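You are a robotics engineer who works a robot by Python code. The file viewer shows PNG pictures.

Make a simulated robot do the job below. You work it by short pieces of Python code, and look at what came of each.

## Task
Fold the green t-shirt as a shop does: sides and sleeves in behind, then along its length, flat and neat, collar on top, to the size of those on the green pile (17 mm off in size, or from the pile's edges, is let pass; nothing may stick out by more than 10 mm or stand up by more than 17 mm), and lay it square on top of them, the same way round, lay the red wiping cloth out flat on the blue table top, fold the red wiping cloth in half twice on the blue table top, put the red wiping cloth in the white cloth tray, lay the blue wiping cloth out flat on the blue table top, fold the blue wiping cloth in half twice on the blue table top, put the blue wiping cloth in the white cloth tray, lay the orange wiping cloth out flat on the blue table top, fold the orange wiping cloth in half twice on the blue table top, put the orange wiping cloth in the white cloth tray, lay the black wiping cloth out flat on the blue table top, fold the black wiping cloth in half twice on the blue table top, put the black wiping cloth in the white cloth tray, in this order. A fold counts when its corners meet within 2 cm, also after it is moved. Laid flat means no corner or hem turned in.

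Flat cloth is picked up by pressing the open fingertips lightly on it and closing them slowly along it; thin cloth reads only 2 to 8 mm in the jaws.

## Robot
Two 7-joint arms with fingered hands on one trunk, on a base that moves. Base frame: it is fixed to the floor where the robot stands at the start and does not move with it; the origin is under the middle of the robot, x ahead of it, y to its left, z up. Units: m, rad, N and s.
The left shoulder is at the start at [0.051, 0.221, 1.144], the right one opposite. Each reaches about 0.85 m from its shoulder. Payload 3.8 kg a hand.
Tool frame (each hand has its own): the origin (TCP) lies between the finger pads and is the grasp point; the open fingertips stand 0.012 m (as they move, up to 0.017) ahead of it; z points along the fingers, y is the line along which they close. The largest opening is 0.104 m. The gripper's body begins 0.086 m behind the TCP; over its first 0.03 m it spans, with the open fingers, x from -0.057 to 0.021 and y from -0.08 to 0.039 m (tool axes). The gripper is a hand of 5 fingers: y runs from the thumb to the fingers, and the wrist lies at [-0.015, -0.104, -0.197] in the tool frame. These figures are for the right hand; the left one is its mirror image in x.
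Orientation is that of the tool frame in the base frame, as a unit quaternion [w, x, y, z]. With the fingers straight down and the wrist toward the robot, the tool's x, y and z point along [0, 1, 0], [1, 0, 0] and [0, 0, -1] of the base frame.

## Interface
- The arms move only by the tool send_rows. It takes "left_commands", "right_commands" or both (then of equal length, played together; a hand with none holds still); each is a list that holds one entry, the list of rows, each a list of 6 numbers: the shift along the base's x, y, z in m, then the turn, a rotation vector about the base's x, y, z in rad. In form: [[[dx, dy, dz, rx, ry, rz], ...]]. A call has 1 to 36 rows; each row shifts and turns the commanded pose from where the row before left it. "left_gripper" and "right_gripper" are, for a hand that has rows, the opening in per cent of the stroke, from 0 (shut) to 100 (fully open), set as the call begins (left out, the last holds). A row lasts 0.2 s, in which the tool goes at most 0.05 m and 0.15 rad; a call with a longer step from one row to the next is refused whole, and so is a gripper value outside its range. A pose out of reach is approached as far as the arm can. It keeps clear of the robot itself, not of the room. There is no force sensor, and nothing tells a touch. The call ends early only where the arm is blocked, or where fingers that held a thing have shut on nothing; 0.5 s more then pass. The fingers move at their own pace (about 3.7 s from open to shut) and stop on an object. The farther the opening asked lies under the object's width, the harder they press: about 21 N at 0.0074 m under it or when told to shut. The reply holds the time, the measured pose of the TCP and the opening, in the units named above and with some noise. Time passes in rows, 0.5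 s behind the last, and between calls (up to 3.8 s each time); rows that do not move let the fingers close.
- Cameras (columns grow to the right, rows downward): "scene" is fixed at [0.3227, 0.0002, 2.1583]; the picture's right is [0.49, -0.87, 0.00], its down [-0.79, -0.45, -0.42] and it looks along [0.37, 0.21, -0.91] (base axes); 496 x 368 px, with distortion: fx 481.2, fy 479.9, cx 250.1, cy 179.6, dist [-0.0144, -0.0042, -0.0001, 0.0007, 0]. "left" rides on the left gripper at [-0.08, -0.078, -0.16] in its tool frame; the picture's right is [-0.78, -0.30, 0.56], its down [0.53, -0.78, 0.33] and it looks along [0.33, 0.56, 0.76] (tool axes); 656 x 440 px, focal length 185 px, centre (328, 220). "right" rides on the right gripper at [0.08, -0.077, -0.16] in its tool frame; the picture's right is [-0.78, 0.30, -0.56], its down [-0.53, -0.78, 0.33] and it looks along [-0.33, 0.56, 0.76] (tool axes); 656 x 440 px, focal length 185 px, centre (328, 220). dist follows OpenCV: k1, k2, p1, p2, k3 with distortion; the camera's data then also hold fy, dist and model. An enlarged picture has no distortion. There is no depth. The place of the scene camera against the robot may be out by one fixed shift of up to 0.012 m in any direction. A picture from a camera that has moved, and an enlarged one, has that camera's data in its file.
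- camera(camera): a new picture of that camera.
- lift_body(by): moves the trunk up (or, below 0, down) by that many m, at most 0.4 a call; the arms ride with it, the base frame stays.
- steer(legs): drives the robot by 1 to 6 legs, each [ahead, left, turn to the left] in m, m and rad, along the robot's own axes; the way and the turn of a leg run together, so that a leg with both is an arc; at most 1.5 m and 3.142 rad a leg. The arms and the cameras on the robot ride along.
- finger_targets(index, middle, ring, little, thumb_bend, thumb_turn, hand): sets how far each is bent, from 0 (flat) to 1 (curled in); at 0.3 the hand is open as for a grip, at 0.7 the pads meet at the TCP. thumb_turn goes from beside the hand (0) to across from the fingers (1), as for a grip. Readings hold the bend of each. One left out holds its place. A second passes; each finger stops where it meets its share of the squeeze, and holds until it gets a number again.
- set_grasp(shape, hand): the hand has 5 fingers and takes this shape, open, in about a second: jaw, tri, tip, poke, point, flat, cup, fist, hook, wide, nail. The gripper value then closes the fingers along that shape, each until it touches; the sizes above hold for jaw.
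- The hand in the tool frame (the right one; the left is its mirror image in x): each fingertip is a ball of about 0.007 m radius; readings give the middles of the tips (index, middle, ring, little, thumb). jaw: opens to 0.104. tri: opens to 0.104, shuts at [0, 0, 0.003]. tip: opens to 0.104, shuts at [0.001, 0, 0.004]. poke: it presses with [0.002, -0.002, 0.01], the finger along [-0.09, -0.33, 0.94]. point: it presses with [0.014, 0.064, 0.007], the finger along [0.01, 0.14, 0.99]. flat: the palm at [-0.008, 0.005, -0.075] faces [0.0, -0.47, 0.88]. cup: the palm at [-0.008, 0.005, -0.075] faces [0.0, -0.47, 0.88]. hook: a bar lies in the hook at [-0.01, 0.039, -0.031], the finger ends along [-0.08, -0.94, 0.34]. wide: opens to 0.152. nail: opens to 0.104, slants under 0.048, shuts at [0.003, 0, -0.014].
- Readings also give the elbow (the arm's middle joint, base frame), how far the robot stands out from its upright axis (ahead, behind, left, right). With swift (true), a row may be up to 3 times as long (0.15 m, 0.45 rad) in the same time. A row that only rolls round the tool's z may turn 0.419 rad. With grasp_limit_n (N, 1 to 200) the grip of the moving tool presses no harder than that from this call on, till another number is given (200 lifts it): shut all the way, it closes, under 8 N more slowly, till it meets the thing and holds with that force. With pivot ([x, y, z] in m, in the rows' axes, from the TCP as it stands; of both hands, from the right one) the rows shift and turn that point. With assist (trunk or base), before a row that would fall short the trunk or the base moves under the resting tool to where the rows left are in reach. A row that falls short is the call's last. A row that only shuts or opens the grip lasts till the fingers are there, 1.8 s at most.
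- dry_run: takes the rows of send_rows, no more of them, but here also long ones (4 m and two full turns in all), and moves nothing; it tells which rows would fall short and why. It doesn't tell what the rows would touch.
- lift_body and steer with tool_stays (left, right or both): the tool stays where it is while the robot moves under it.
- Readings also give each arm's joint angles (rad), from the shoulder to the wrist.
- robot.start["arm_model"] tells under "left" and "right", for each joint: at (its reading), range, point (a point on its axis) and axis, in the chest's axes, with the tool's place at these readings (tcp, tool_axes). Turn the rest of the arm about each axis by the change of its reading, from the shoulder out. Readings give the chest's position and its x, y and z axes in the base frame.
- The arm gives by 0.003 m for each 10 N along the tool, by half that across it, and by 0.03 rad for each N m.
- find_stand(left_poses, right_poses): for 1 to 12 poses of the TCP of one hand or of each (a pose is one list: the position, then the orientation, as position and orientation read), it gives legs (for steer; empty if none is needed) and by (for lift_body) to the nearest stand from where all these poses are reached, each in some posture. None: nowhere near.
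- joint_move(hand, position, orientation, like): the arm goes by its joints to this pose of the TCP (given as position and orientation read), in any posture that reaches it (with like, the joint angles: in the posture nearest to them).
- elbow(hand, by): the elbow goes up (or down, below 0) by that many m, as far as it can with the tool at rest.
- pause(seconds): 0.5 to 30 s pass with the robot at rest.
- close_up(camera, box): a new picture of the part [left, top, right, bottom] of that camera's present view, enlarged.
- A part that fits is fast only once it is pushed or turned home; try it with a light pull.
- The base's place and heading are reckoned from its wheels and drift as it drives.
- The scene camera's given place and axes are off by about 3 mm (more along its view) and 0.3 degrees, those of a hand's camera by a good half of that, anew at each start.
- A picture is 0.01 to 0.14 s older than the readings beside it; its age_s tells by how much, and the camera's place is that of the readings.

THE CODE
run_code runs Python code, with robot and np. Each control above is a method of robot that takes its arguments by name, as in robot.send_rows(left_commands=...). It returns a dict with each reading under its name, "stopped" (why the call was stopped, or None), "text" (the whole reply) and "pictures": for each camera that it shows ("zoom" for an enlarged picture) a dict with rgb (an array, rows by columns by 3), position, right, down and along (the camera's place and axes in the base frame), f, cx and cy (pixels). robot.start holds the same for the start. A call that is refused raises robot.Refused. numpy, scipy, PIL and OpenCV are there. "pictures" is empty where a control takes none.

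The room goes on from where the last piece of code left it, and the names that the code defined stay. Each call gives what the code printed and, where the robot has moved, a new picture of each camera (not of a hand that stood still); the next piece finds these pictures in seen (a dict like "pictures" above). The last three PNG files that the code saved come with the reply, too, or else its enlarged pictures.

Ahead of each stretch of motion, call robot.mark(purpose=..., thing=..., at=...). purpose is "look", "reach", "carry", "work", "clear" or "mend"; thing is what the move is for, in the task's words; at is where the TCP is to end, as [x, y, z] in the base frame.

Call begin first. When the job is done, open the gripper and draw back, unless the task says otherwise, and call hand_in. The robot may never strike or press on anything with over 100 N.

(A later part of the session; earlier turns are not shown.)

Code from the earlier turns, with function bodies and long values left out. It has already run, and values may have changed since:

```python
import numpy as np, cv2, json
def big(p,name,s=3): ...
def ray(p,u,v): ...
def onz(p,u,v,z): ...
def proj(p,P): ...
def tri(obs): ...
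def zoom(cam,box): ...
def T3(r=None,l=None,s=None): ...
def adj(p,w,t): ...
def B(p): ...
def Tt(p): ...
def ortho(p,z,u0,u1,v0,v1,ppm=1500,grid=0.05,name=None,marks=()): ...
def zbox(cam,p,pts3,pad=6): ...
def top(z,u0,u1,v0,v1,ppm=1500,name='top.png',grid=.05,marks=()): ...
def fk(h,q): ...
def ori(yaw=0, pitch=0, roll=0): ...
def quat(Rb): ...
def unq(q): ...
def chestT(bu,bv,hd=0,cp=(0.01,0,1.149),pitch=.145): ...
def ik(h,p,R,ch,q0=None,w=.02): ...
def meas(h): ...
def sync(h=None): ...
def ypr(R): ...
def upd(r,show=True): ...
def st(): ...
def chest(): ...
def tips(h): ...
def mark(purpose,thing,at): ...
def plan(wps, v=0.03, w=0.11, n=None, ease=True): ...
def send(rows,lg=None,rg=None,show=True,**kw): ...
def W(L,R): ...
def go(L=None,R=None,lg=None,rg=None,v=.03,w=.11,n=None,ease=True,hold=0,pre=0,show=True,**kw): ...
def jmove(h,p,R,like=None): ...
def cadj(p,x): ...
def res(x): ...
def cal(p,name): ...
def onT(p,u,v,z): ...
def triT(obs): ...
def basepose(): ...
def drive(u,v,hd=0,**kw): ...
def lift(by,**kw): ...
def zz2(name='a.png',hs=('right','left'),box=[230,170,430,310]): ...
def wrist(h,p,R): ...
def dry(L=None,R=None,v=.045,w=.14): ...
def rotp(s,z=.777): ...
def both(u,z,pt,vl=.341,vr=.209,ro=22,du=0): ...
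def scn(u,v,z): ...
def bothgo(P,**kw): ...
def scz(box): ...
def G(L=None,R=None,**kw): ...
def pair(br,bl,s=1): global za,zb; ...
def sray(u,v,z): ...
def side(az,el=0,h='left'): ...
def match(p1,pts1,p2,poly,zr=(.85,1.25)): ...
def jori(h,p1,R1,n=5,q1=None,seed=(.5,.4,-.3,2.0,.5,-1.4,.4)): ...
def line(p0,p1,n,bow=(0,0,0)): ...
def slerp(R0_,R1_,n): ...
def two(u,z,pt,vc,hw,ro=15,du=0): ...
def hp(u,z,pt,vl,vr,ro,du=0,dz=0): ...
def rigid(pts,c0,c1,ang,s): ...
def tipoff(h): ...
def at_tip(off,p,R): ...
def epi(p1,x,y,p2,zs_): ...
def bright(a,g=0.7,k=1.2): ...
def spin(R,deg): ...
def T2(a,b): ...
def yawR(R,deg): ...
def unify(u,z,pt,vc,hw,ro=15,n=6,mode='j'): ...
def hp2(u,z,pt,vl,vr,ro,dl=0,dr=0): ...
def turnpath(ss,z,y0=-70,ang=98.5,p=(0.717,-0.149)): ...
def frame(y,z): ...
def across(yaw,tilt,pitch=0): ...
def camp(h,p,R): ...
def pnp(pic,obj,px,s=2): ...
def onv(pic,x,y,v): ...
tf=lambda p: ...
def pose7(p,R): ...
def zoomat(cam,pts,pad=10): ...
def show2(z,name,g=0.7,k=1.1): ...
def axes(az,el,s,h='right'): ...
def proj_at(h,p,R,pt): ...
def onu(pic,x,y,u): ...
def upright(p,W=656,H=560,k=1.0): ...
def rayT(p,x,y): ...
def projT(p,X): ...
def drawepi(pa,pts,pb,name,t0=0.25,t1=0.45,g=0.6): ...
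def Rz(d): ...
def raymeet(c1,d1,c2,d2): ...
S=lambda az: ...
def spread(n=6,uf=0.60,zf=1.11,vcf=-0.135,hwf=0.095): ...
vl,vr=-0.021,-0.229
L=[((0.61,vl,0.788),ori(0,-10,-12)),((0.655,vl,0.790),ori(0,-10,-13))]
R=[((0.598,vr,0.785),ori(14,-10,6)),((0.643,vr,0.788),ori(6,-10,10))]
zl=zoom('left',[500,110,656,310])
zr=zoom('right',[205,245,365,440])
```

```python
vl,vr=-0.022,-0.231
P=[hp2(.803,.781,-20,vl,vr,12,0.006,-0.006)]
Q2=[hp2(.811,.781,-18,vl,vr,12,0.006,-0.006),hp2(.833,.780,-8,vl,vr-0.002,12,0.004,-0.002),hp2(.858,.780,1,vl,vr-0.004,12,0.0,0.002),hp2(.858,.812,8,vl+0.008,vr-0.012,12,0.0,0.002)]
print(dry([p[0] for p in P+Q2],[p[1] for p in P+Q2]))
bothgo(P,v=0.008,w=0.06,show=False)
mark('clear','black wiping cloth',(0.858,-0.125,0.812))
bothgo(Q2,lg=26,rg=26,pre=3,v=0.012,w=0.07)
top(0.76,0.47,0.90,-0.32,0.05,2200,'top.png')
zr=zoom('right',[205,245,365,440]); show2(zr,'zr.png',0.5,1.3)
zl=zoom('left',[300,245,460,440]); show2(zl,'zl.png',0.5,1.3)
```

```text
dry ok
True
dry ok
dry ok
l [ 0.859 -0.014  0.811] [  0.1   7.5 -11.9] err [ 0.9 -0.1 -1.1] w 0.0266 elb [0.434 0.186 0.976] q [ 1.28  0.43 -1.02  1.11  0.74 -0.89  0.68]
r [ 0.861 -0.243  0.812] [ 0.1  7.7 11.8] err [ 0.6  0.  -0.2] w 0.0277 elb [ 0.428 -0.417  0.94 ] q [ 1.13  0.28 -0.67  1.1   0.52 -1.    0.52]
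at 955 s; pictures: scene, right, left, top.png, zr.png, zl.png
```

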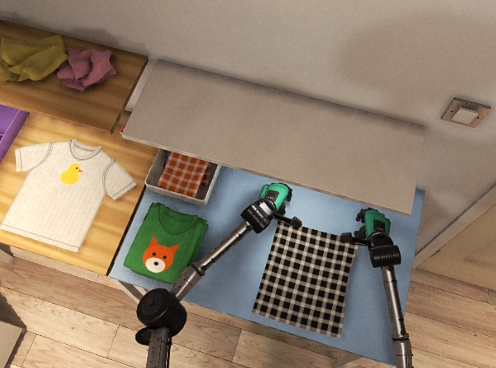

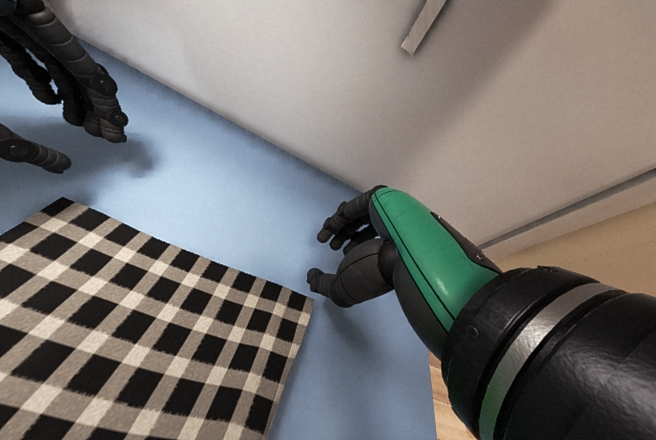

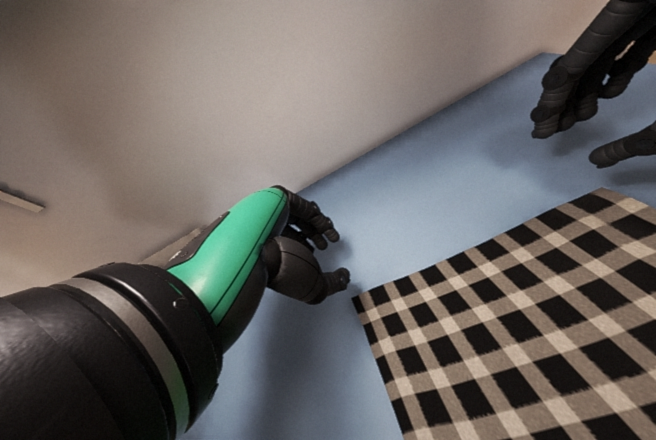

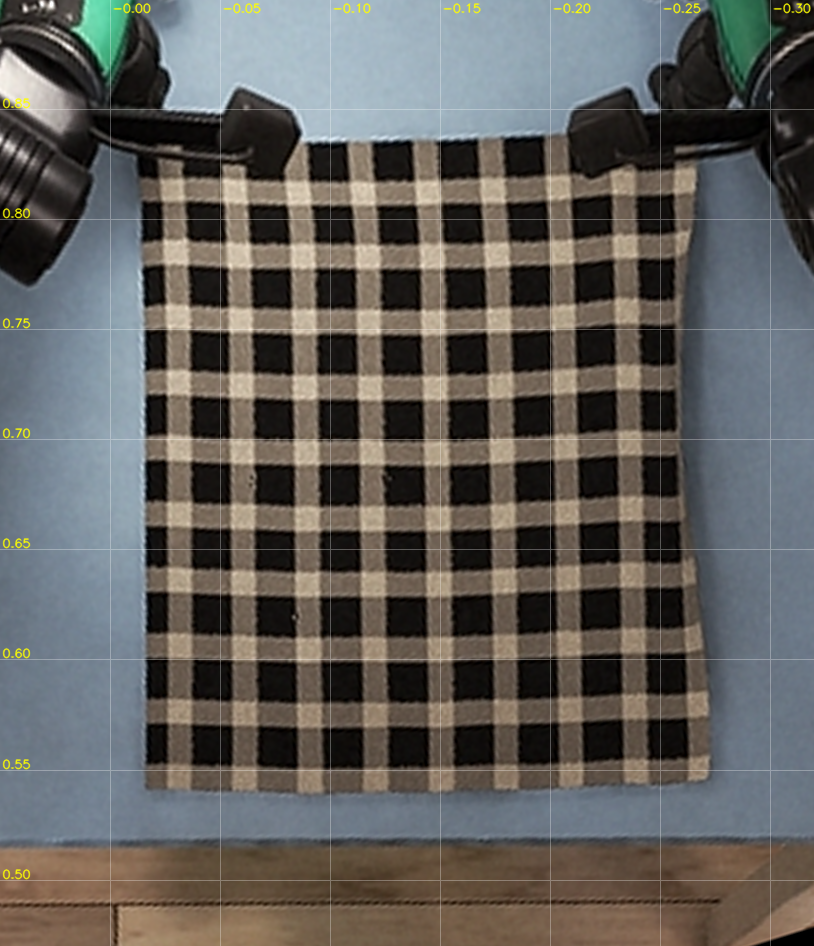

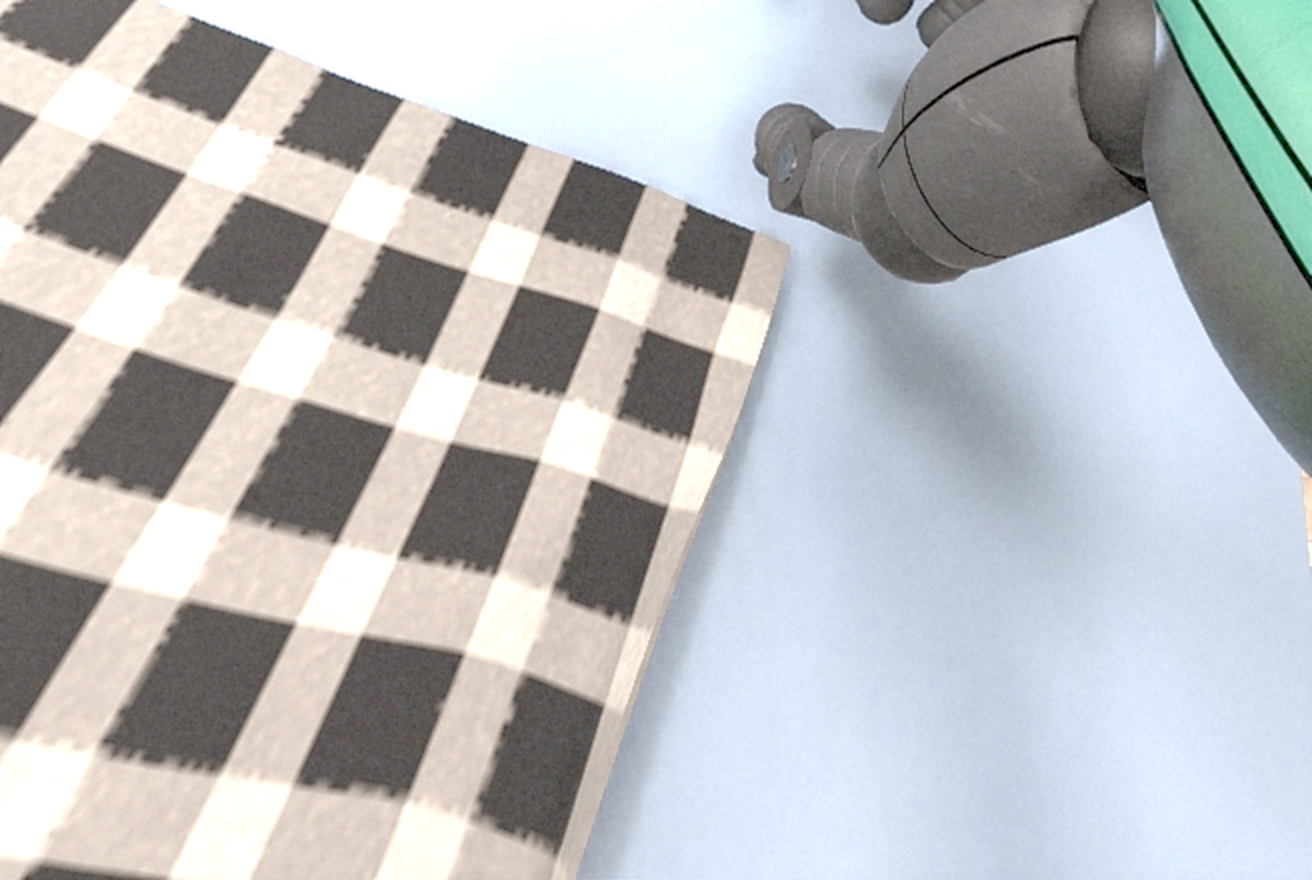

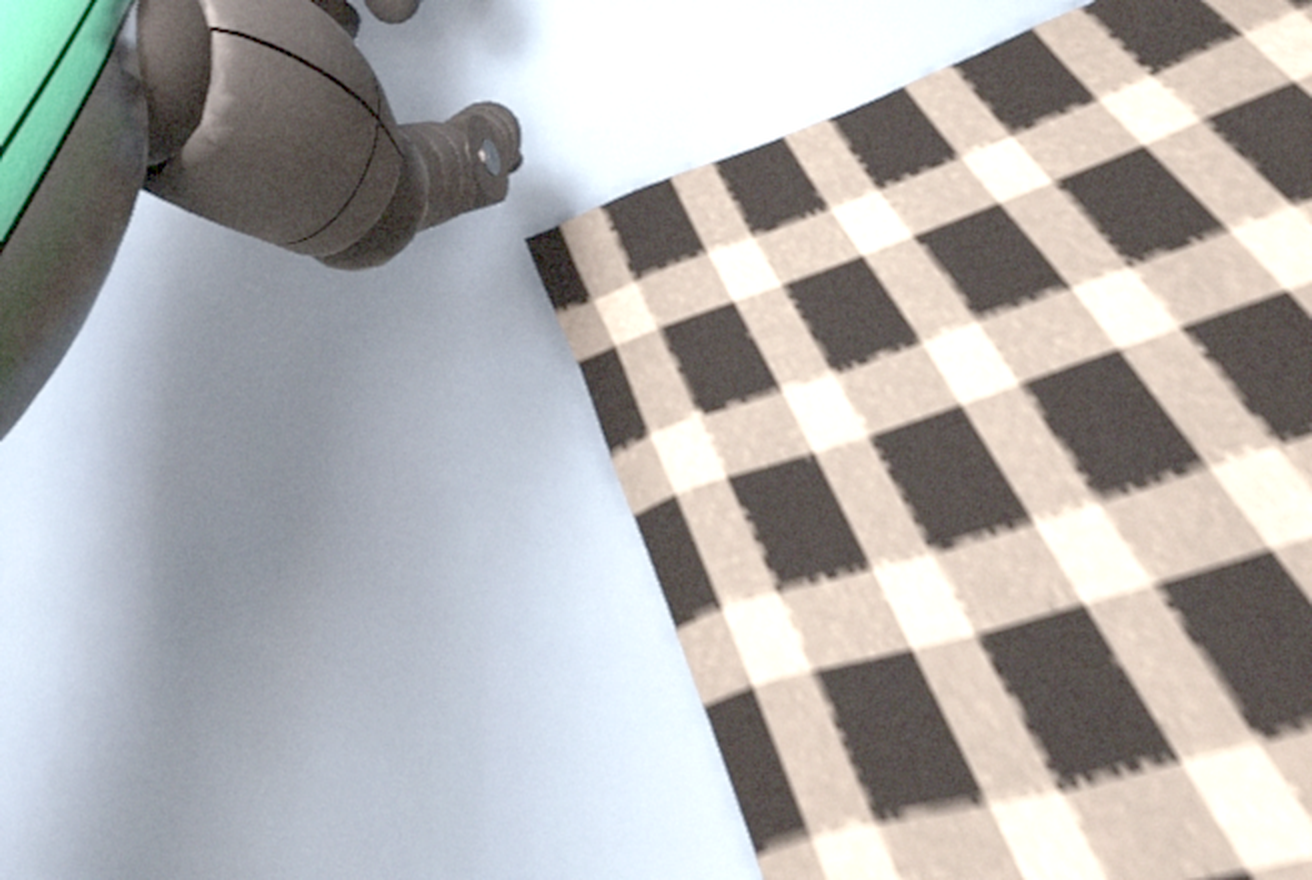

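```python
print([np.round(onT(zr,x/2,y/2,0.759),4) for x,y in [(790,246),(752,232),(712,353),(668,507),(600,705),(560,850)]])
L=[((0.79,-0.005,0.84),ori(0,15,-13)),((0.70,0.0,0.845),ori(0,26,-14)),((0.61,-0.01,0.83),ori(0,38,-14)),((0.535,-0.03,0.808),ori(0,52,-14))]
R=[((0.825,-0.24,0.825),ori(0,6,5)),((0.77,-0.232,0.82),ori(-2,3,-7)),((0.73,-0.228,0.802),ori(-4,0,-16)),((0.722,-0.230,0.783),ori(-4,0,-18))]
mark('mend','black wiping cloth',(0.722,-0.262,0.77))
G(L,R,lg=58,rg=58,v=0.022,w=0.1)
print(tips('right'))
zr=zoom('right',[265,175,405,365]); show2(zr,'zr.png',0.5,1.3)
zl=zoom('left',[400,150,560,260]); show2(zl,'zl.png',0.5,1.3)
```

```text
[array([ 0.833, -0.265,  0.759]), array([ 0.833, -0.254,  0.759]), array([ 0.804, -0.254,  0.759]), array([ 0.774, -0.255,  0.759]), array([ 0.743, -0.254,  0.759]), array([ 0.725, -0.255,  0.759])]
dry ok
l [ 0.536 -0.03   0.807] [  0.6  52.  -14.2] err [ 0.7 -0.1 -1.2] w 0.0599 elb [0.193 0.323 0.919] q [ 0.17  1.02 -1.02  2.36 -1.23 -1.01  1.91]
r [ 0.723 -0.23   0.782] [ -4.2  -0.2 -18. ] err [ 0.8  0.5 -0.6] w 0.0599 elb [ 0.411 -0.421  0.916] q [ 1.06  0.31 -0.97  1.54  0.16 -1.64  0.78]
[[ 0.76  -0.228  0.777]
 [ 0.76  -0.244  0.782]
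 [ 0.757 -0.258  0.791]
 [ 0.761 -0.27   0.806]
 [ 0.685 -0.227  0.78 ]]
at 959 s; pictures: scene, right, left, zr.png, zl.png
```

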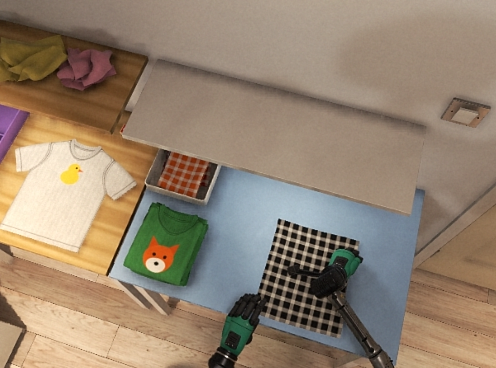

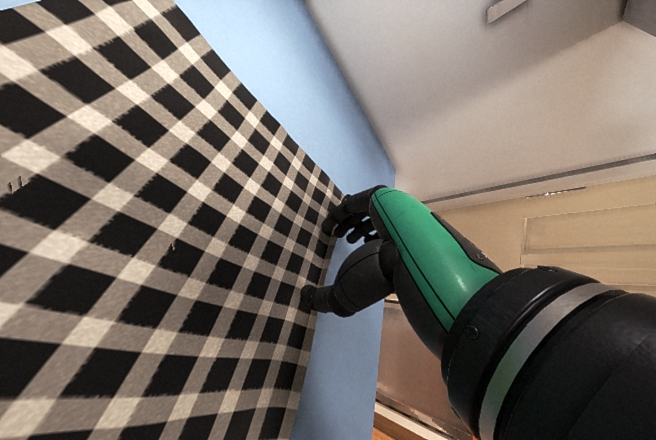

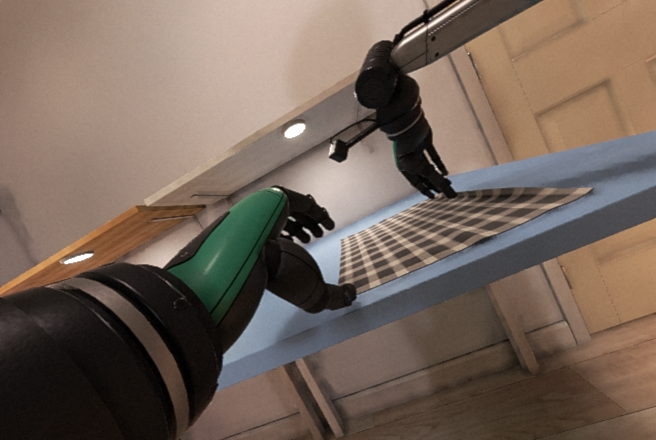

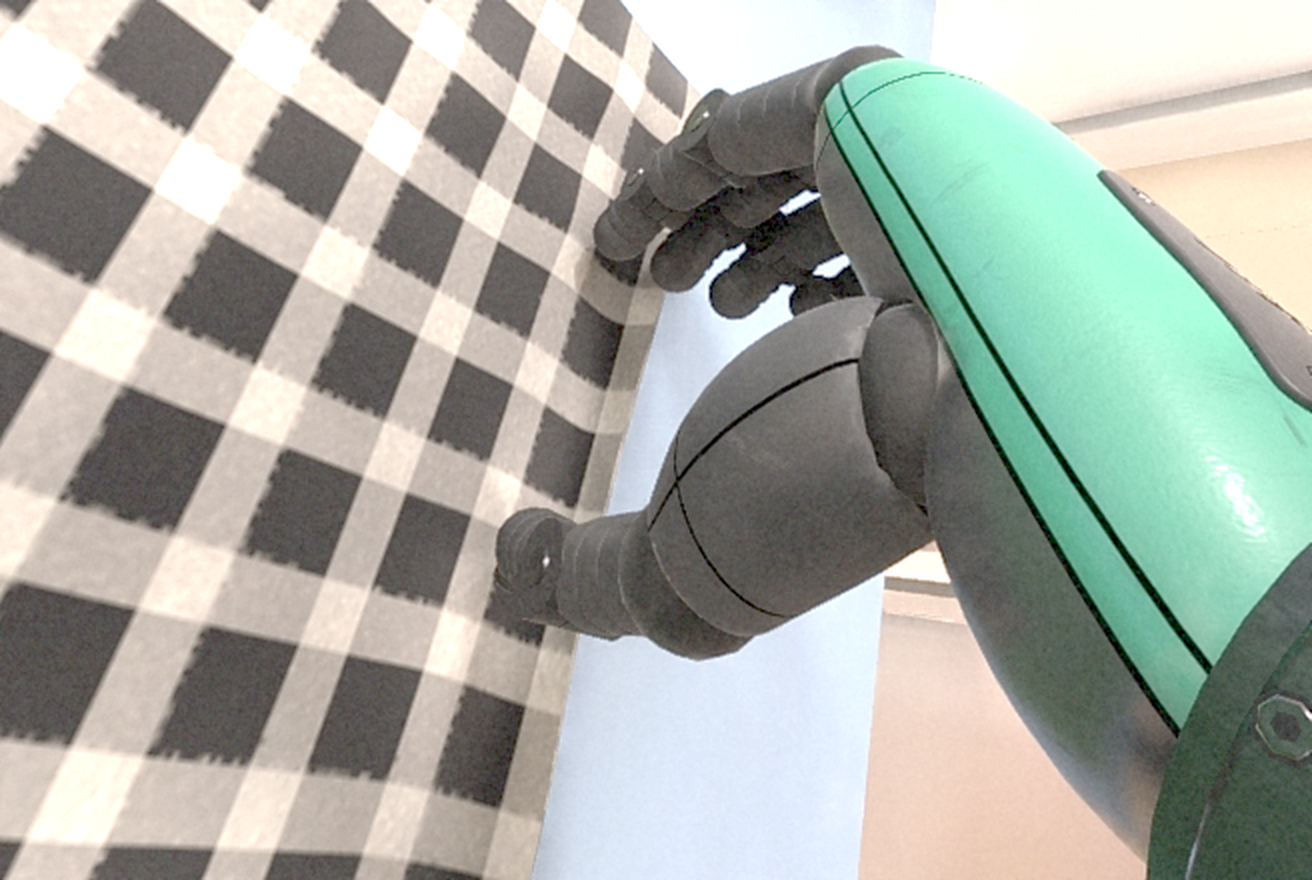

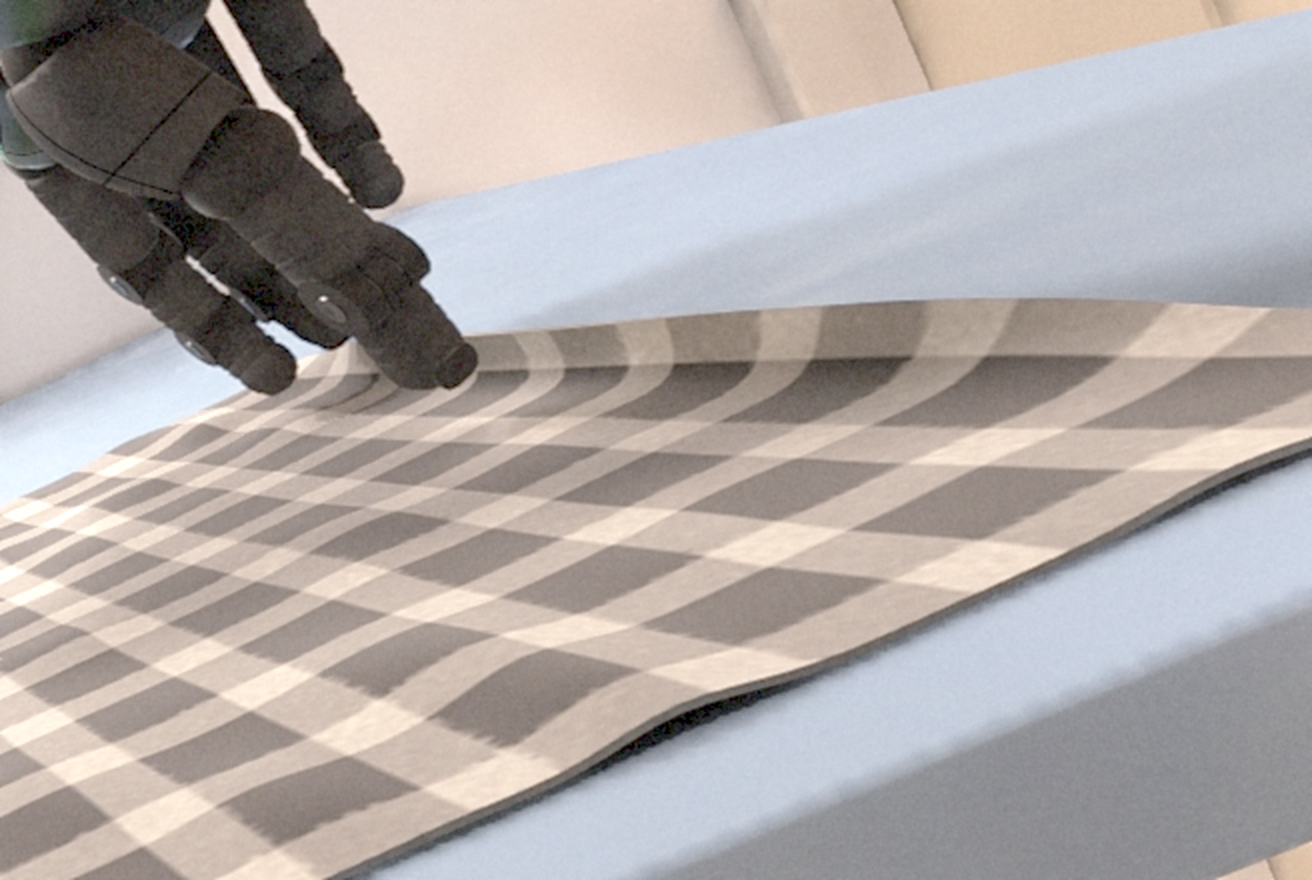

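```python
Rr=ori(-4,2,-18)
go(R=[((0.718,-0.240,0.776),Rr),((0.716,-0.255,0.7745),Rr),((0.715,-0.263,0.7725),Rr),((0.715,-0.264,0.768),Rr)],v=0.005,hold=15)
print(tips('right'))
zr=zoom('right',[265,175,405,365]); show2(zr,'zr.png',0.5,1.3)
zl=zoom('left',[400,150,560,260]); show2(zl,'zl.png',0.5,1.3)
```

```text
l [ 0.536 -0.03   0.807] [  0.3  52.  -14.1] err [ 0.8  0.1 -0.5] w 0.0599 elb [0.193 0.323 0.919] q [ 0.17  1.03 -1.02  2.36 -1.23 -1.01  1.91]
r [ 0.716 -0.262  0.771] [ -3.9   2.  -18. ] err [1.  1.7 3.4] w 0.0431 elb [ 0.392 -0.451  0.908] q [ 0.99  0.42 -0.96  1.64  0.14 -1.59  0.79]
[[ 0.745 -0.26   0.767]
 [ 0.742 -0.276  0.772]
 [ 0.738 -0.291  0.781]
 [ 0.737 -0.301  0.796]
 [ 0.686 -0.262  0.768]]
at 965 s; pictures: scene, right, zr.png, zl.png
```

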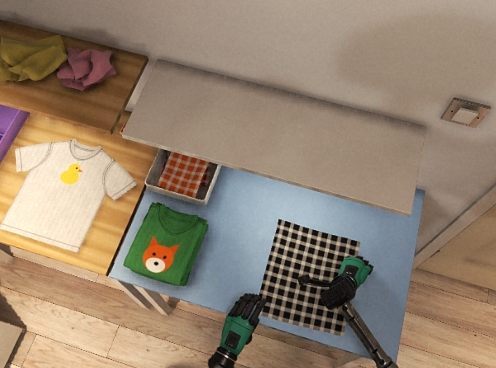

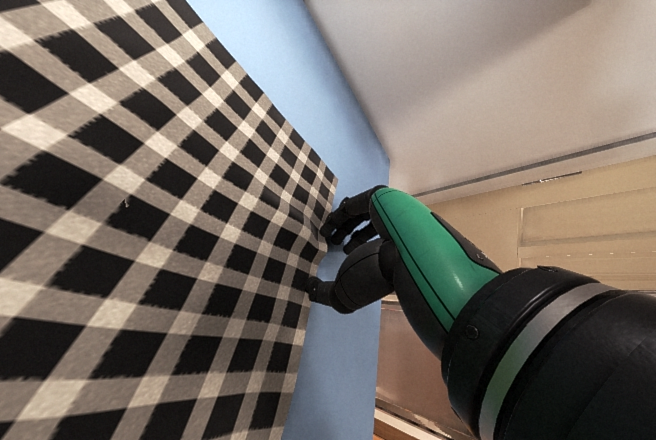

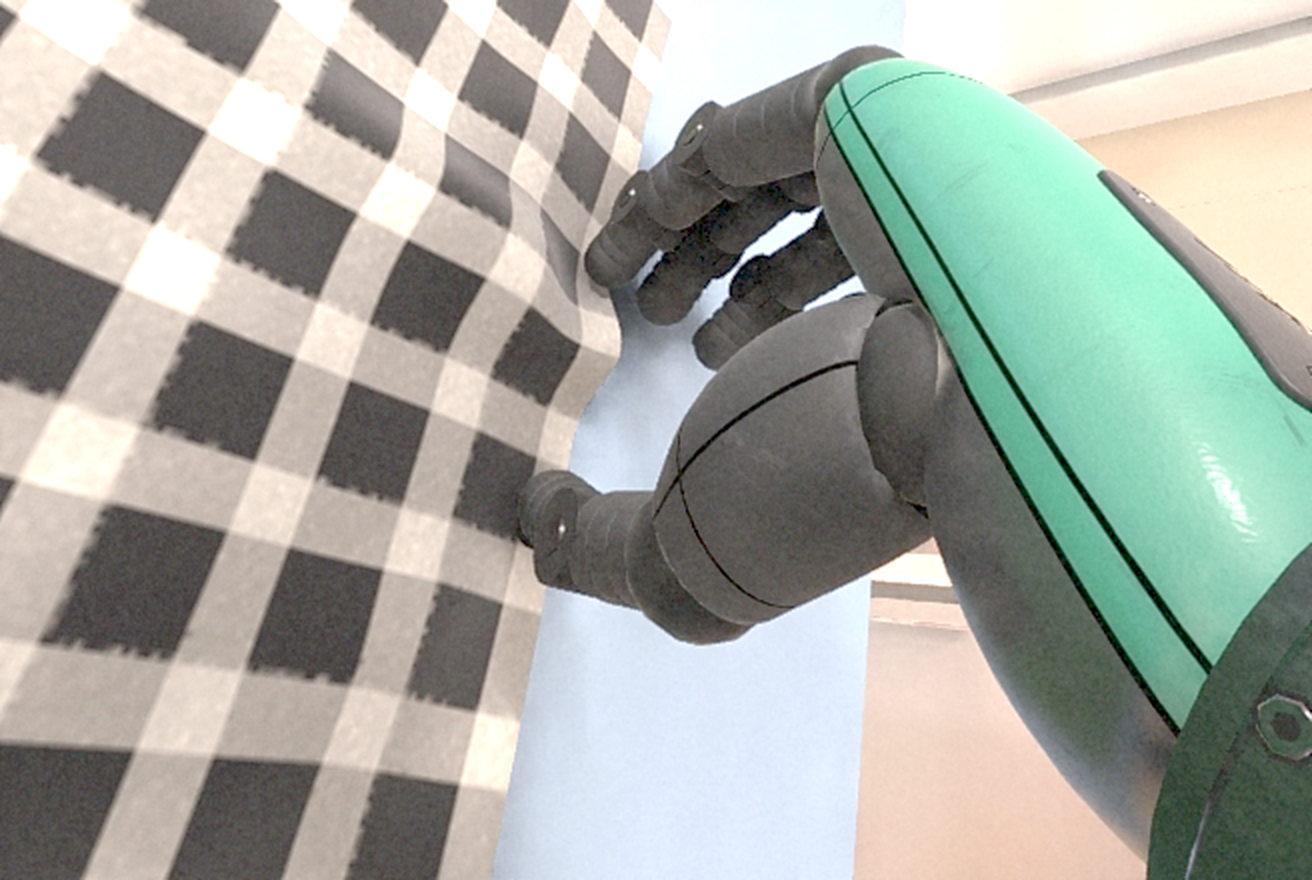

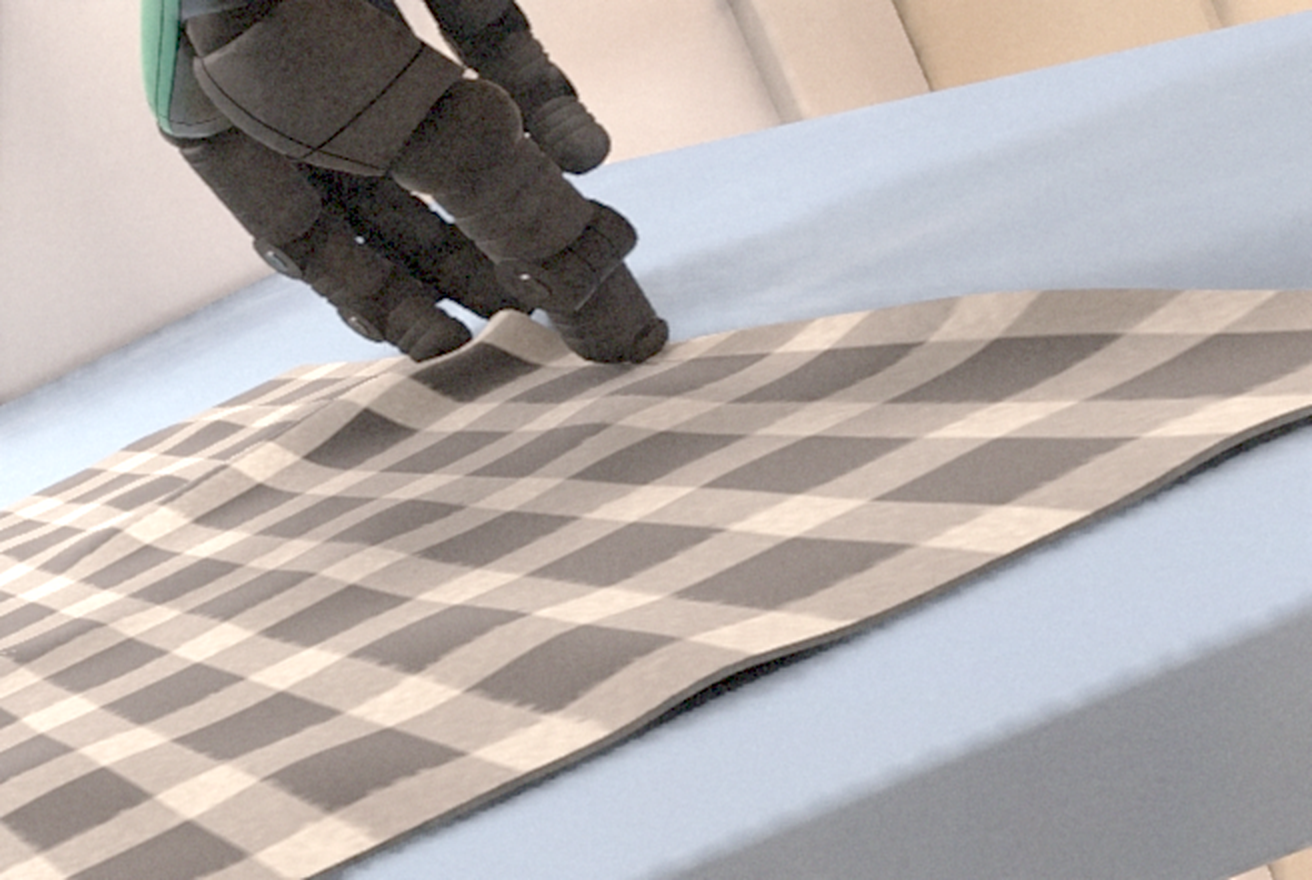

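```python
go(R=[((0.715,-0.264,0.7700),Rr)],rg=62,n=2,hold=8)
print(tips('right'))
zr=zoom('right',[265,175,405,365]); show2(zr,'zr.png',0.5,1.3)
zl=zoom('left',[400,150,560,260]); show2(zl,'zl.png',0.5,1.3)
```

```text
l [ 0.536 -0.03   0.807] [  0.3  51.9 -14.1] err [ 0.8  0.  -0.6] w 0.0599 elb [0.193 0.323 0.919] q [ 0.17  1.03 -1.02  2.36 -1.23 -1.01  1.91]
r [ 0.716 -0.263  0.772] [ -4.1   1.7 -18.2] err [0.5 1.5 1.9] w 0.0647 elb [ 0.394 -0.451  0.908] q [ 0.99  0.42 -0.96  1.64  0.15 -1.6   0.79]
[[ 0.755 -0.261  0.767]
 [ 0.754 -0.277  0.773]
 [ 0.753 -0.292  0.782]
 [ 0.754 -0.301  0.798]
 [ 0.674 -0.261  0.768]]
at 967 s; pictures: scene, right, zr.png, zl.png
```

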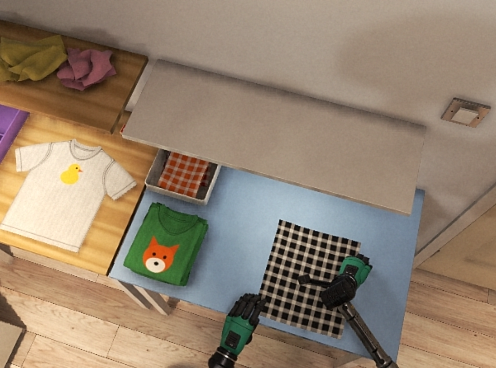

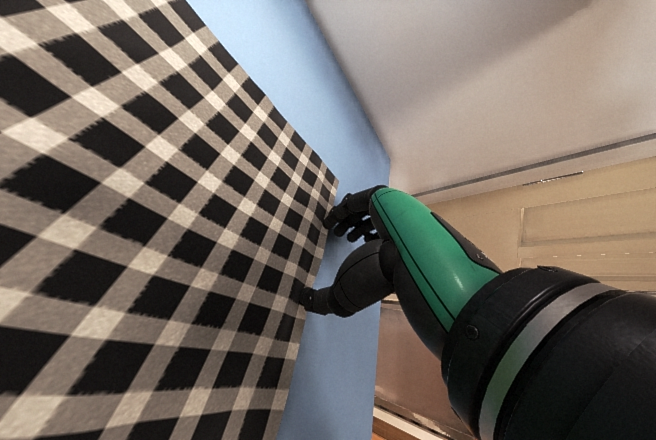

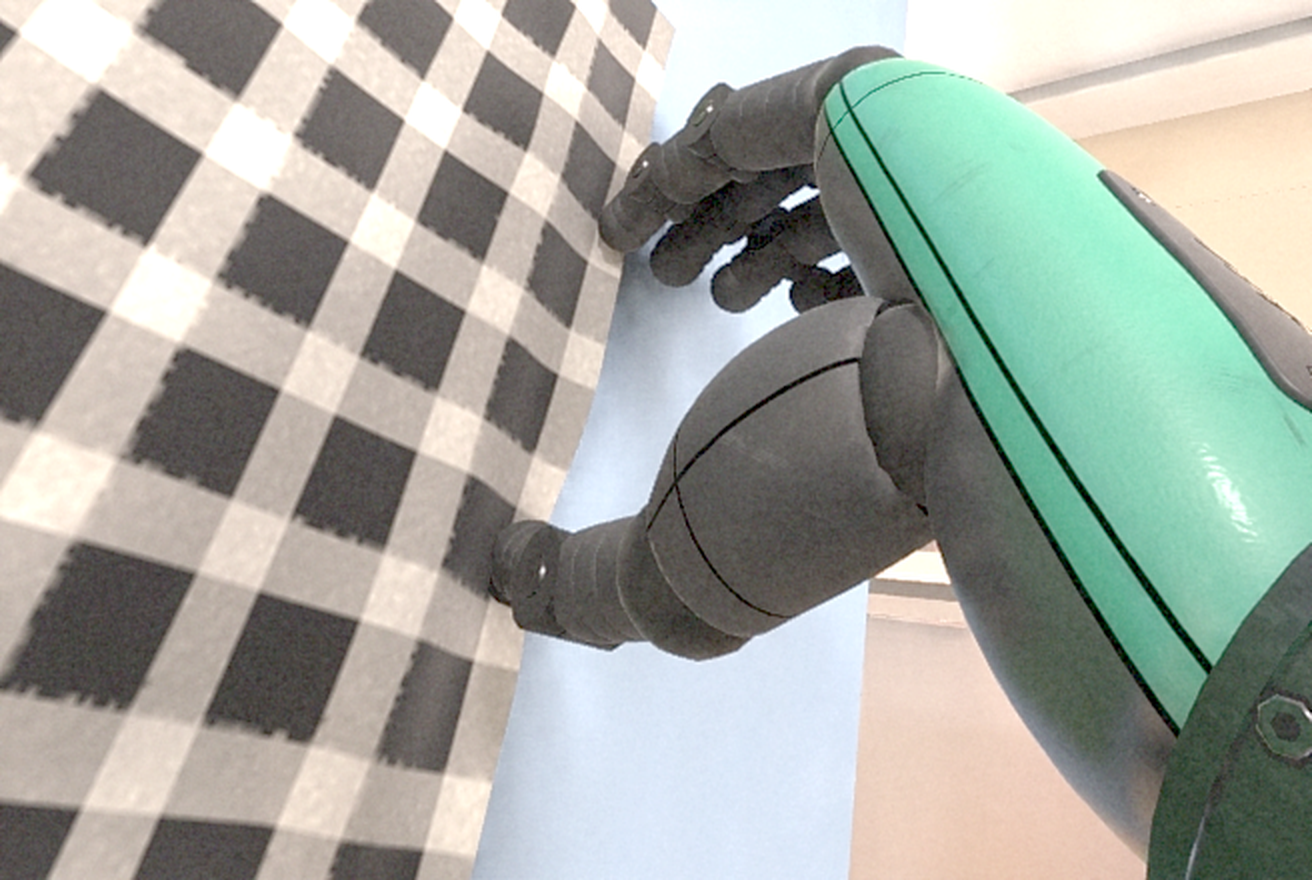

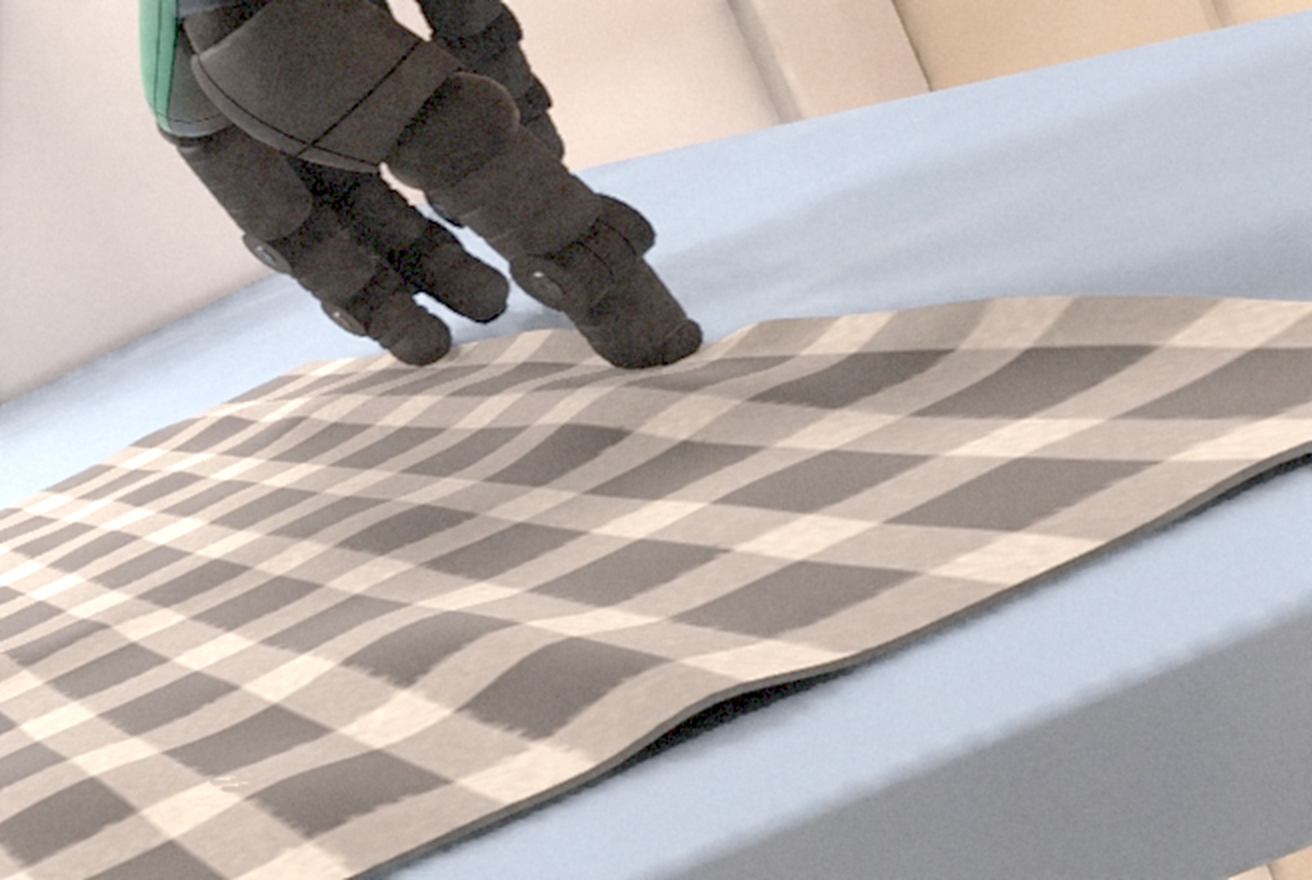

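```python
robot.pause(seconds=4)
mark('clear','black wiping cloth',(0.69,-0.265,0.815))
go(R=[((0.715,-0.264,0.785),Rr),((0.695,-0.264,0.815),ori(-2,10,-8))],v=0.012,w=0.08)
top(0.76,0.47,0.90,-0.32,0.05,2200,'top.png')
zr=zoom('right',[235,165,405,405]); show2(zr,'zr.png',0.5,1.3)
zl=zoom('left',[400,150,600,260]); show2(zl,'zl.png',0.5,1.3)
```

```text
l [ 0.536 -0.03   0.807] [  0.3  51.9 -14.1] err [ 1.1 -0.1 -0.7] w 0.0599 elb [0.193 0.323 0.919] q [ 0.17  1.03 -1.02  2.36 -1.23 -1.01  1.91]
r [ 0.695 -0.263  0.815] [-1.9  9.9 -8.2] err [0.4 0.8 0. ] w 0.0638 elb [ 0.364 -0.497  0.906] q [ 0.9   0.58 -0.87  1.93  0.18 -1.51  0.88]
at 973 s; pictures: scene, right, top.png, zr.png, zl.png
```

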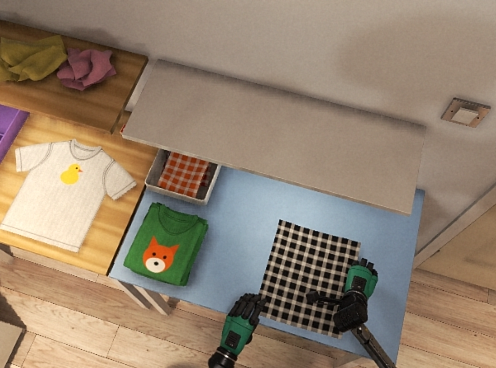

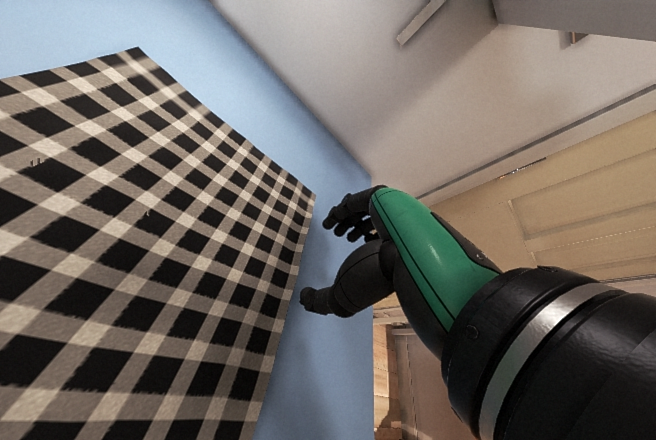

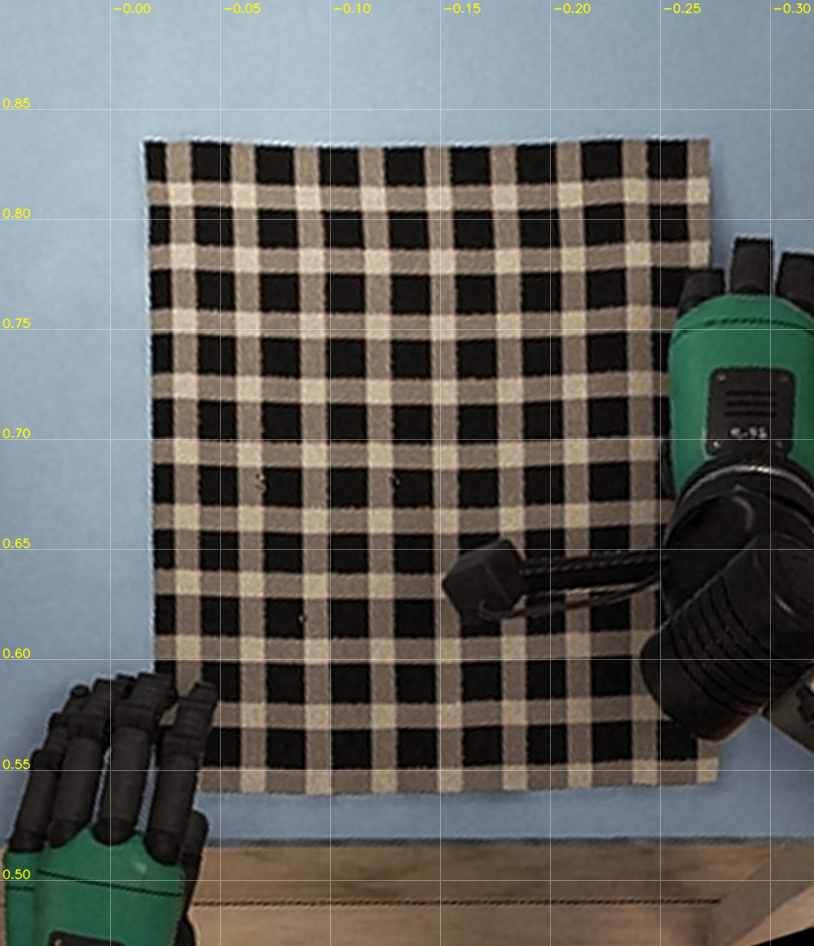

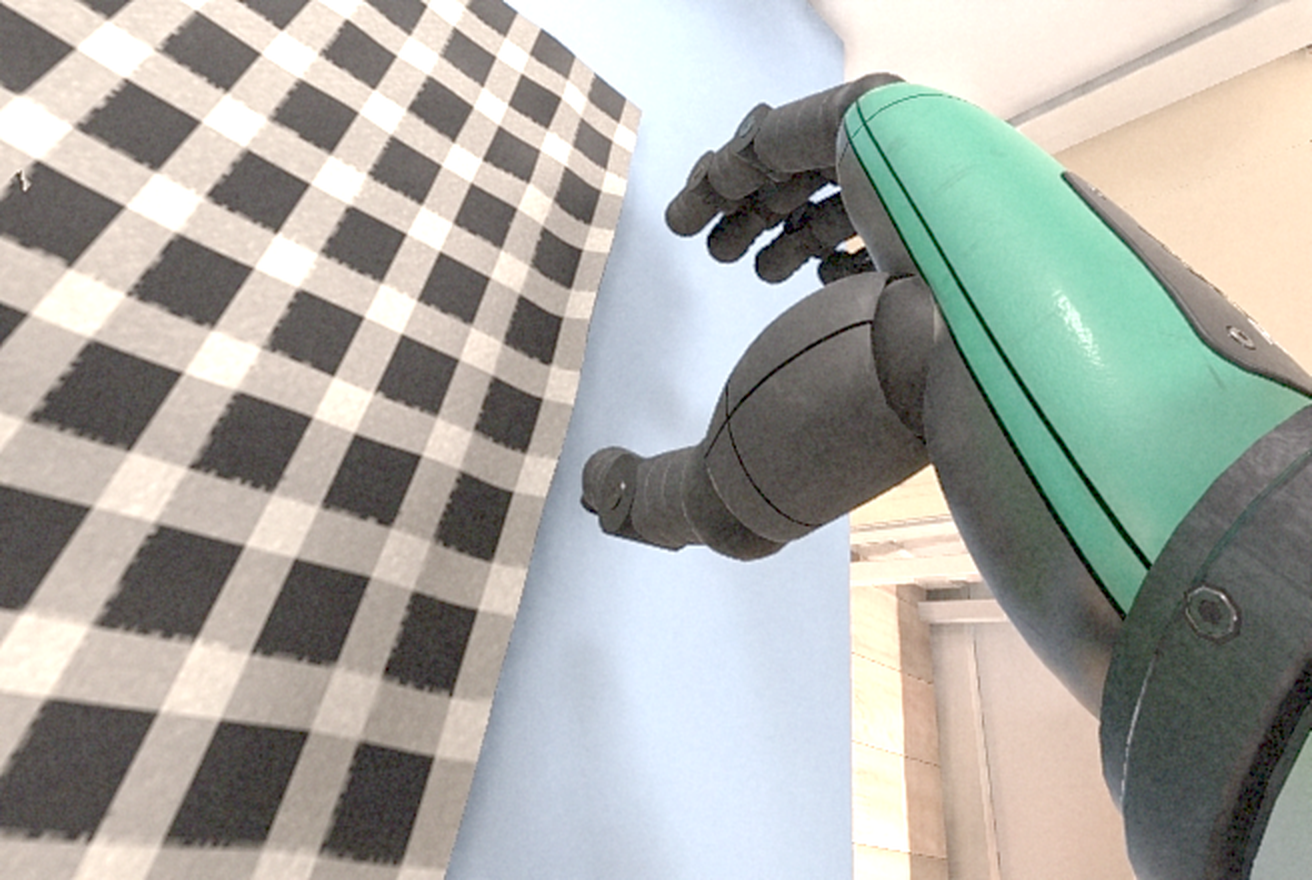

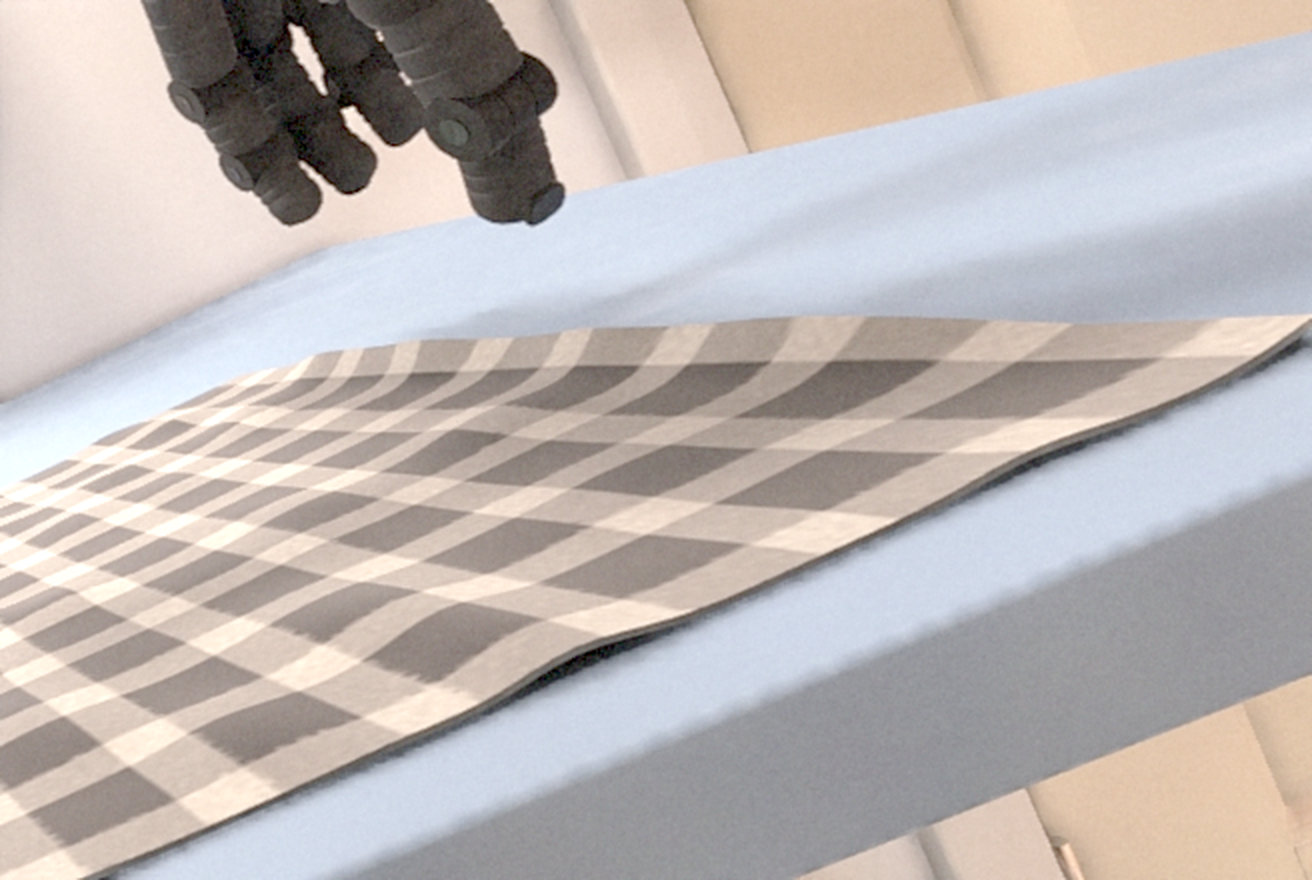

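```python
vl,vr=-0.048,-0.249
R=[((0.615,-0.258,0.828),ori(0,34,5)),((0.54,-0.252,0.808),ori(0,51,12)),((0.500,vr,0.779),ori(0,59,14)),((0.505,vr,0.750),ori(0,60,14)),((0.551,vr,0.745),ori(0,60,14))]
L=[((0.532,-0.034,0.806),ori(0,53,-14)),((0.52,-0.04,0.80),ori(0,55,-14)),((0.500,vl,0.779),ori(0,59,-14)),((0.505,vl,0.750),ori(0,60,-14)),((0.549,vl,0.745),ori(0,60,-14))]
mark('reach','black wiping cloth',(0.55,-0.148,0.745))
G(L,R,lg=60,rg=60,v=0.018,w=0.1)
print(tips('left')); print(tips('right'))
top(0.76,0.47,0.90,-0.34,0.03,2200,'top.png')
```

```text
dry ok
l [ 0.55  -0.048  0.744] [  0.3  59.7 -13.9] err [ 1.5 -0.1 -1. ] w 0.0622 elb [0.195 0.283 0.875] q [ 0.2   0.82 -1.1   2.01 -1.58 -1.02  2.15]
r [ 0.551 -0.248  0.745] [-0.4 60.  14.4] err [ 0.4  0.9 -0.2] w 0.0622 elb [ 0.189 -0.568  0.89 ] q [ 0.14  0.9  -1.03  2.03 -1.61 -1.01  2.23]
[[ 0.572 -0.053  0.776]
 [ 0.575 -0.038  0.774]
 [ 0.576 -0.021  0.774]
 [ 0.569 -0.004  0.78 ]
 [ 0.534 -0.048  0.708]]
[[ 0.573 -0.242  0.776]
 [ 0.576 -0.257  0.774]
 [ 0.577 -0.276  0.775]
 [ 0.571 -0.293  0.781]
 [ 0.535 -0.247  0.71 ]]
at 977 s; pictures: scene, right, left, top.png
```

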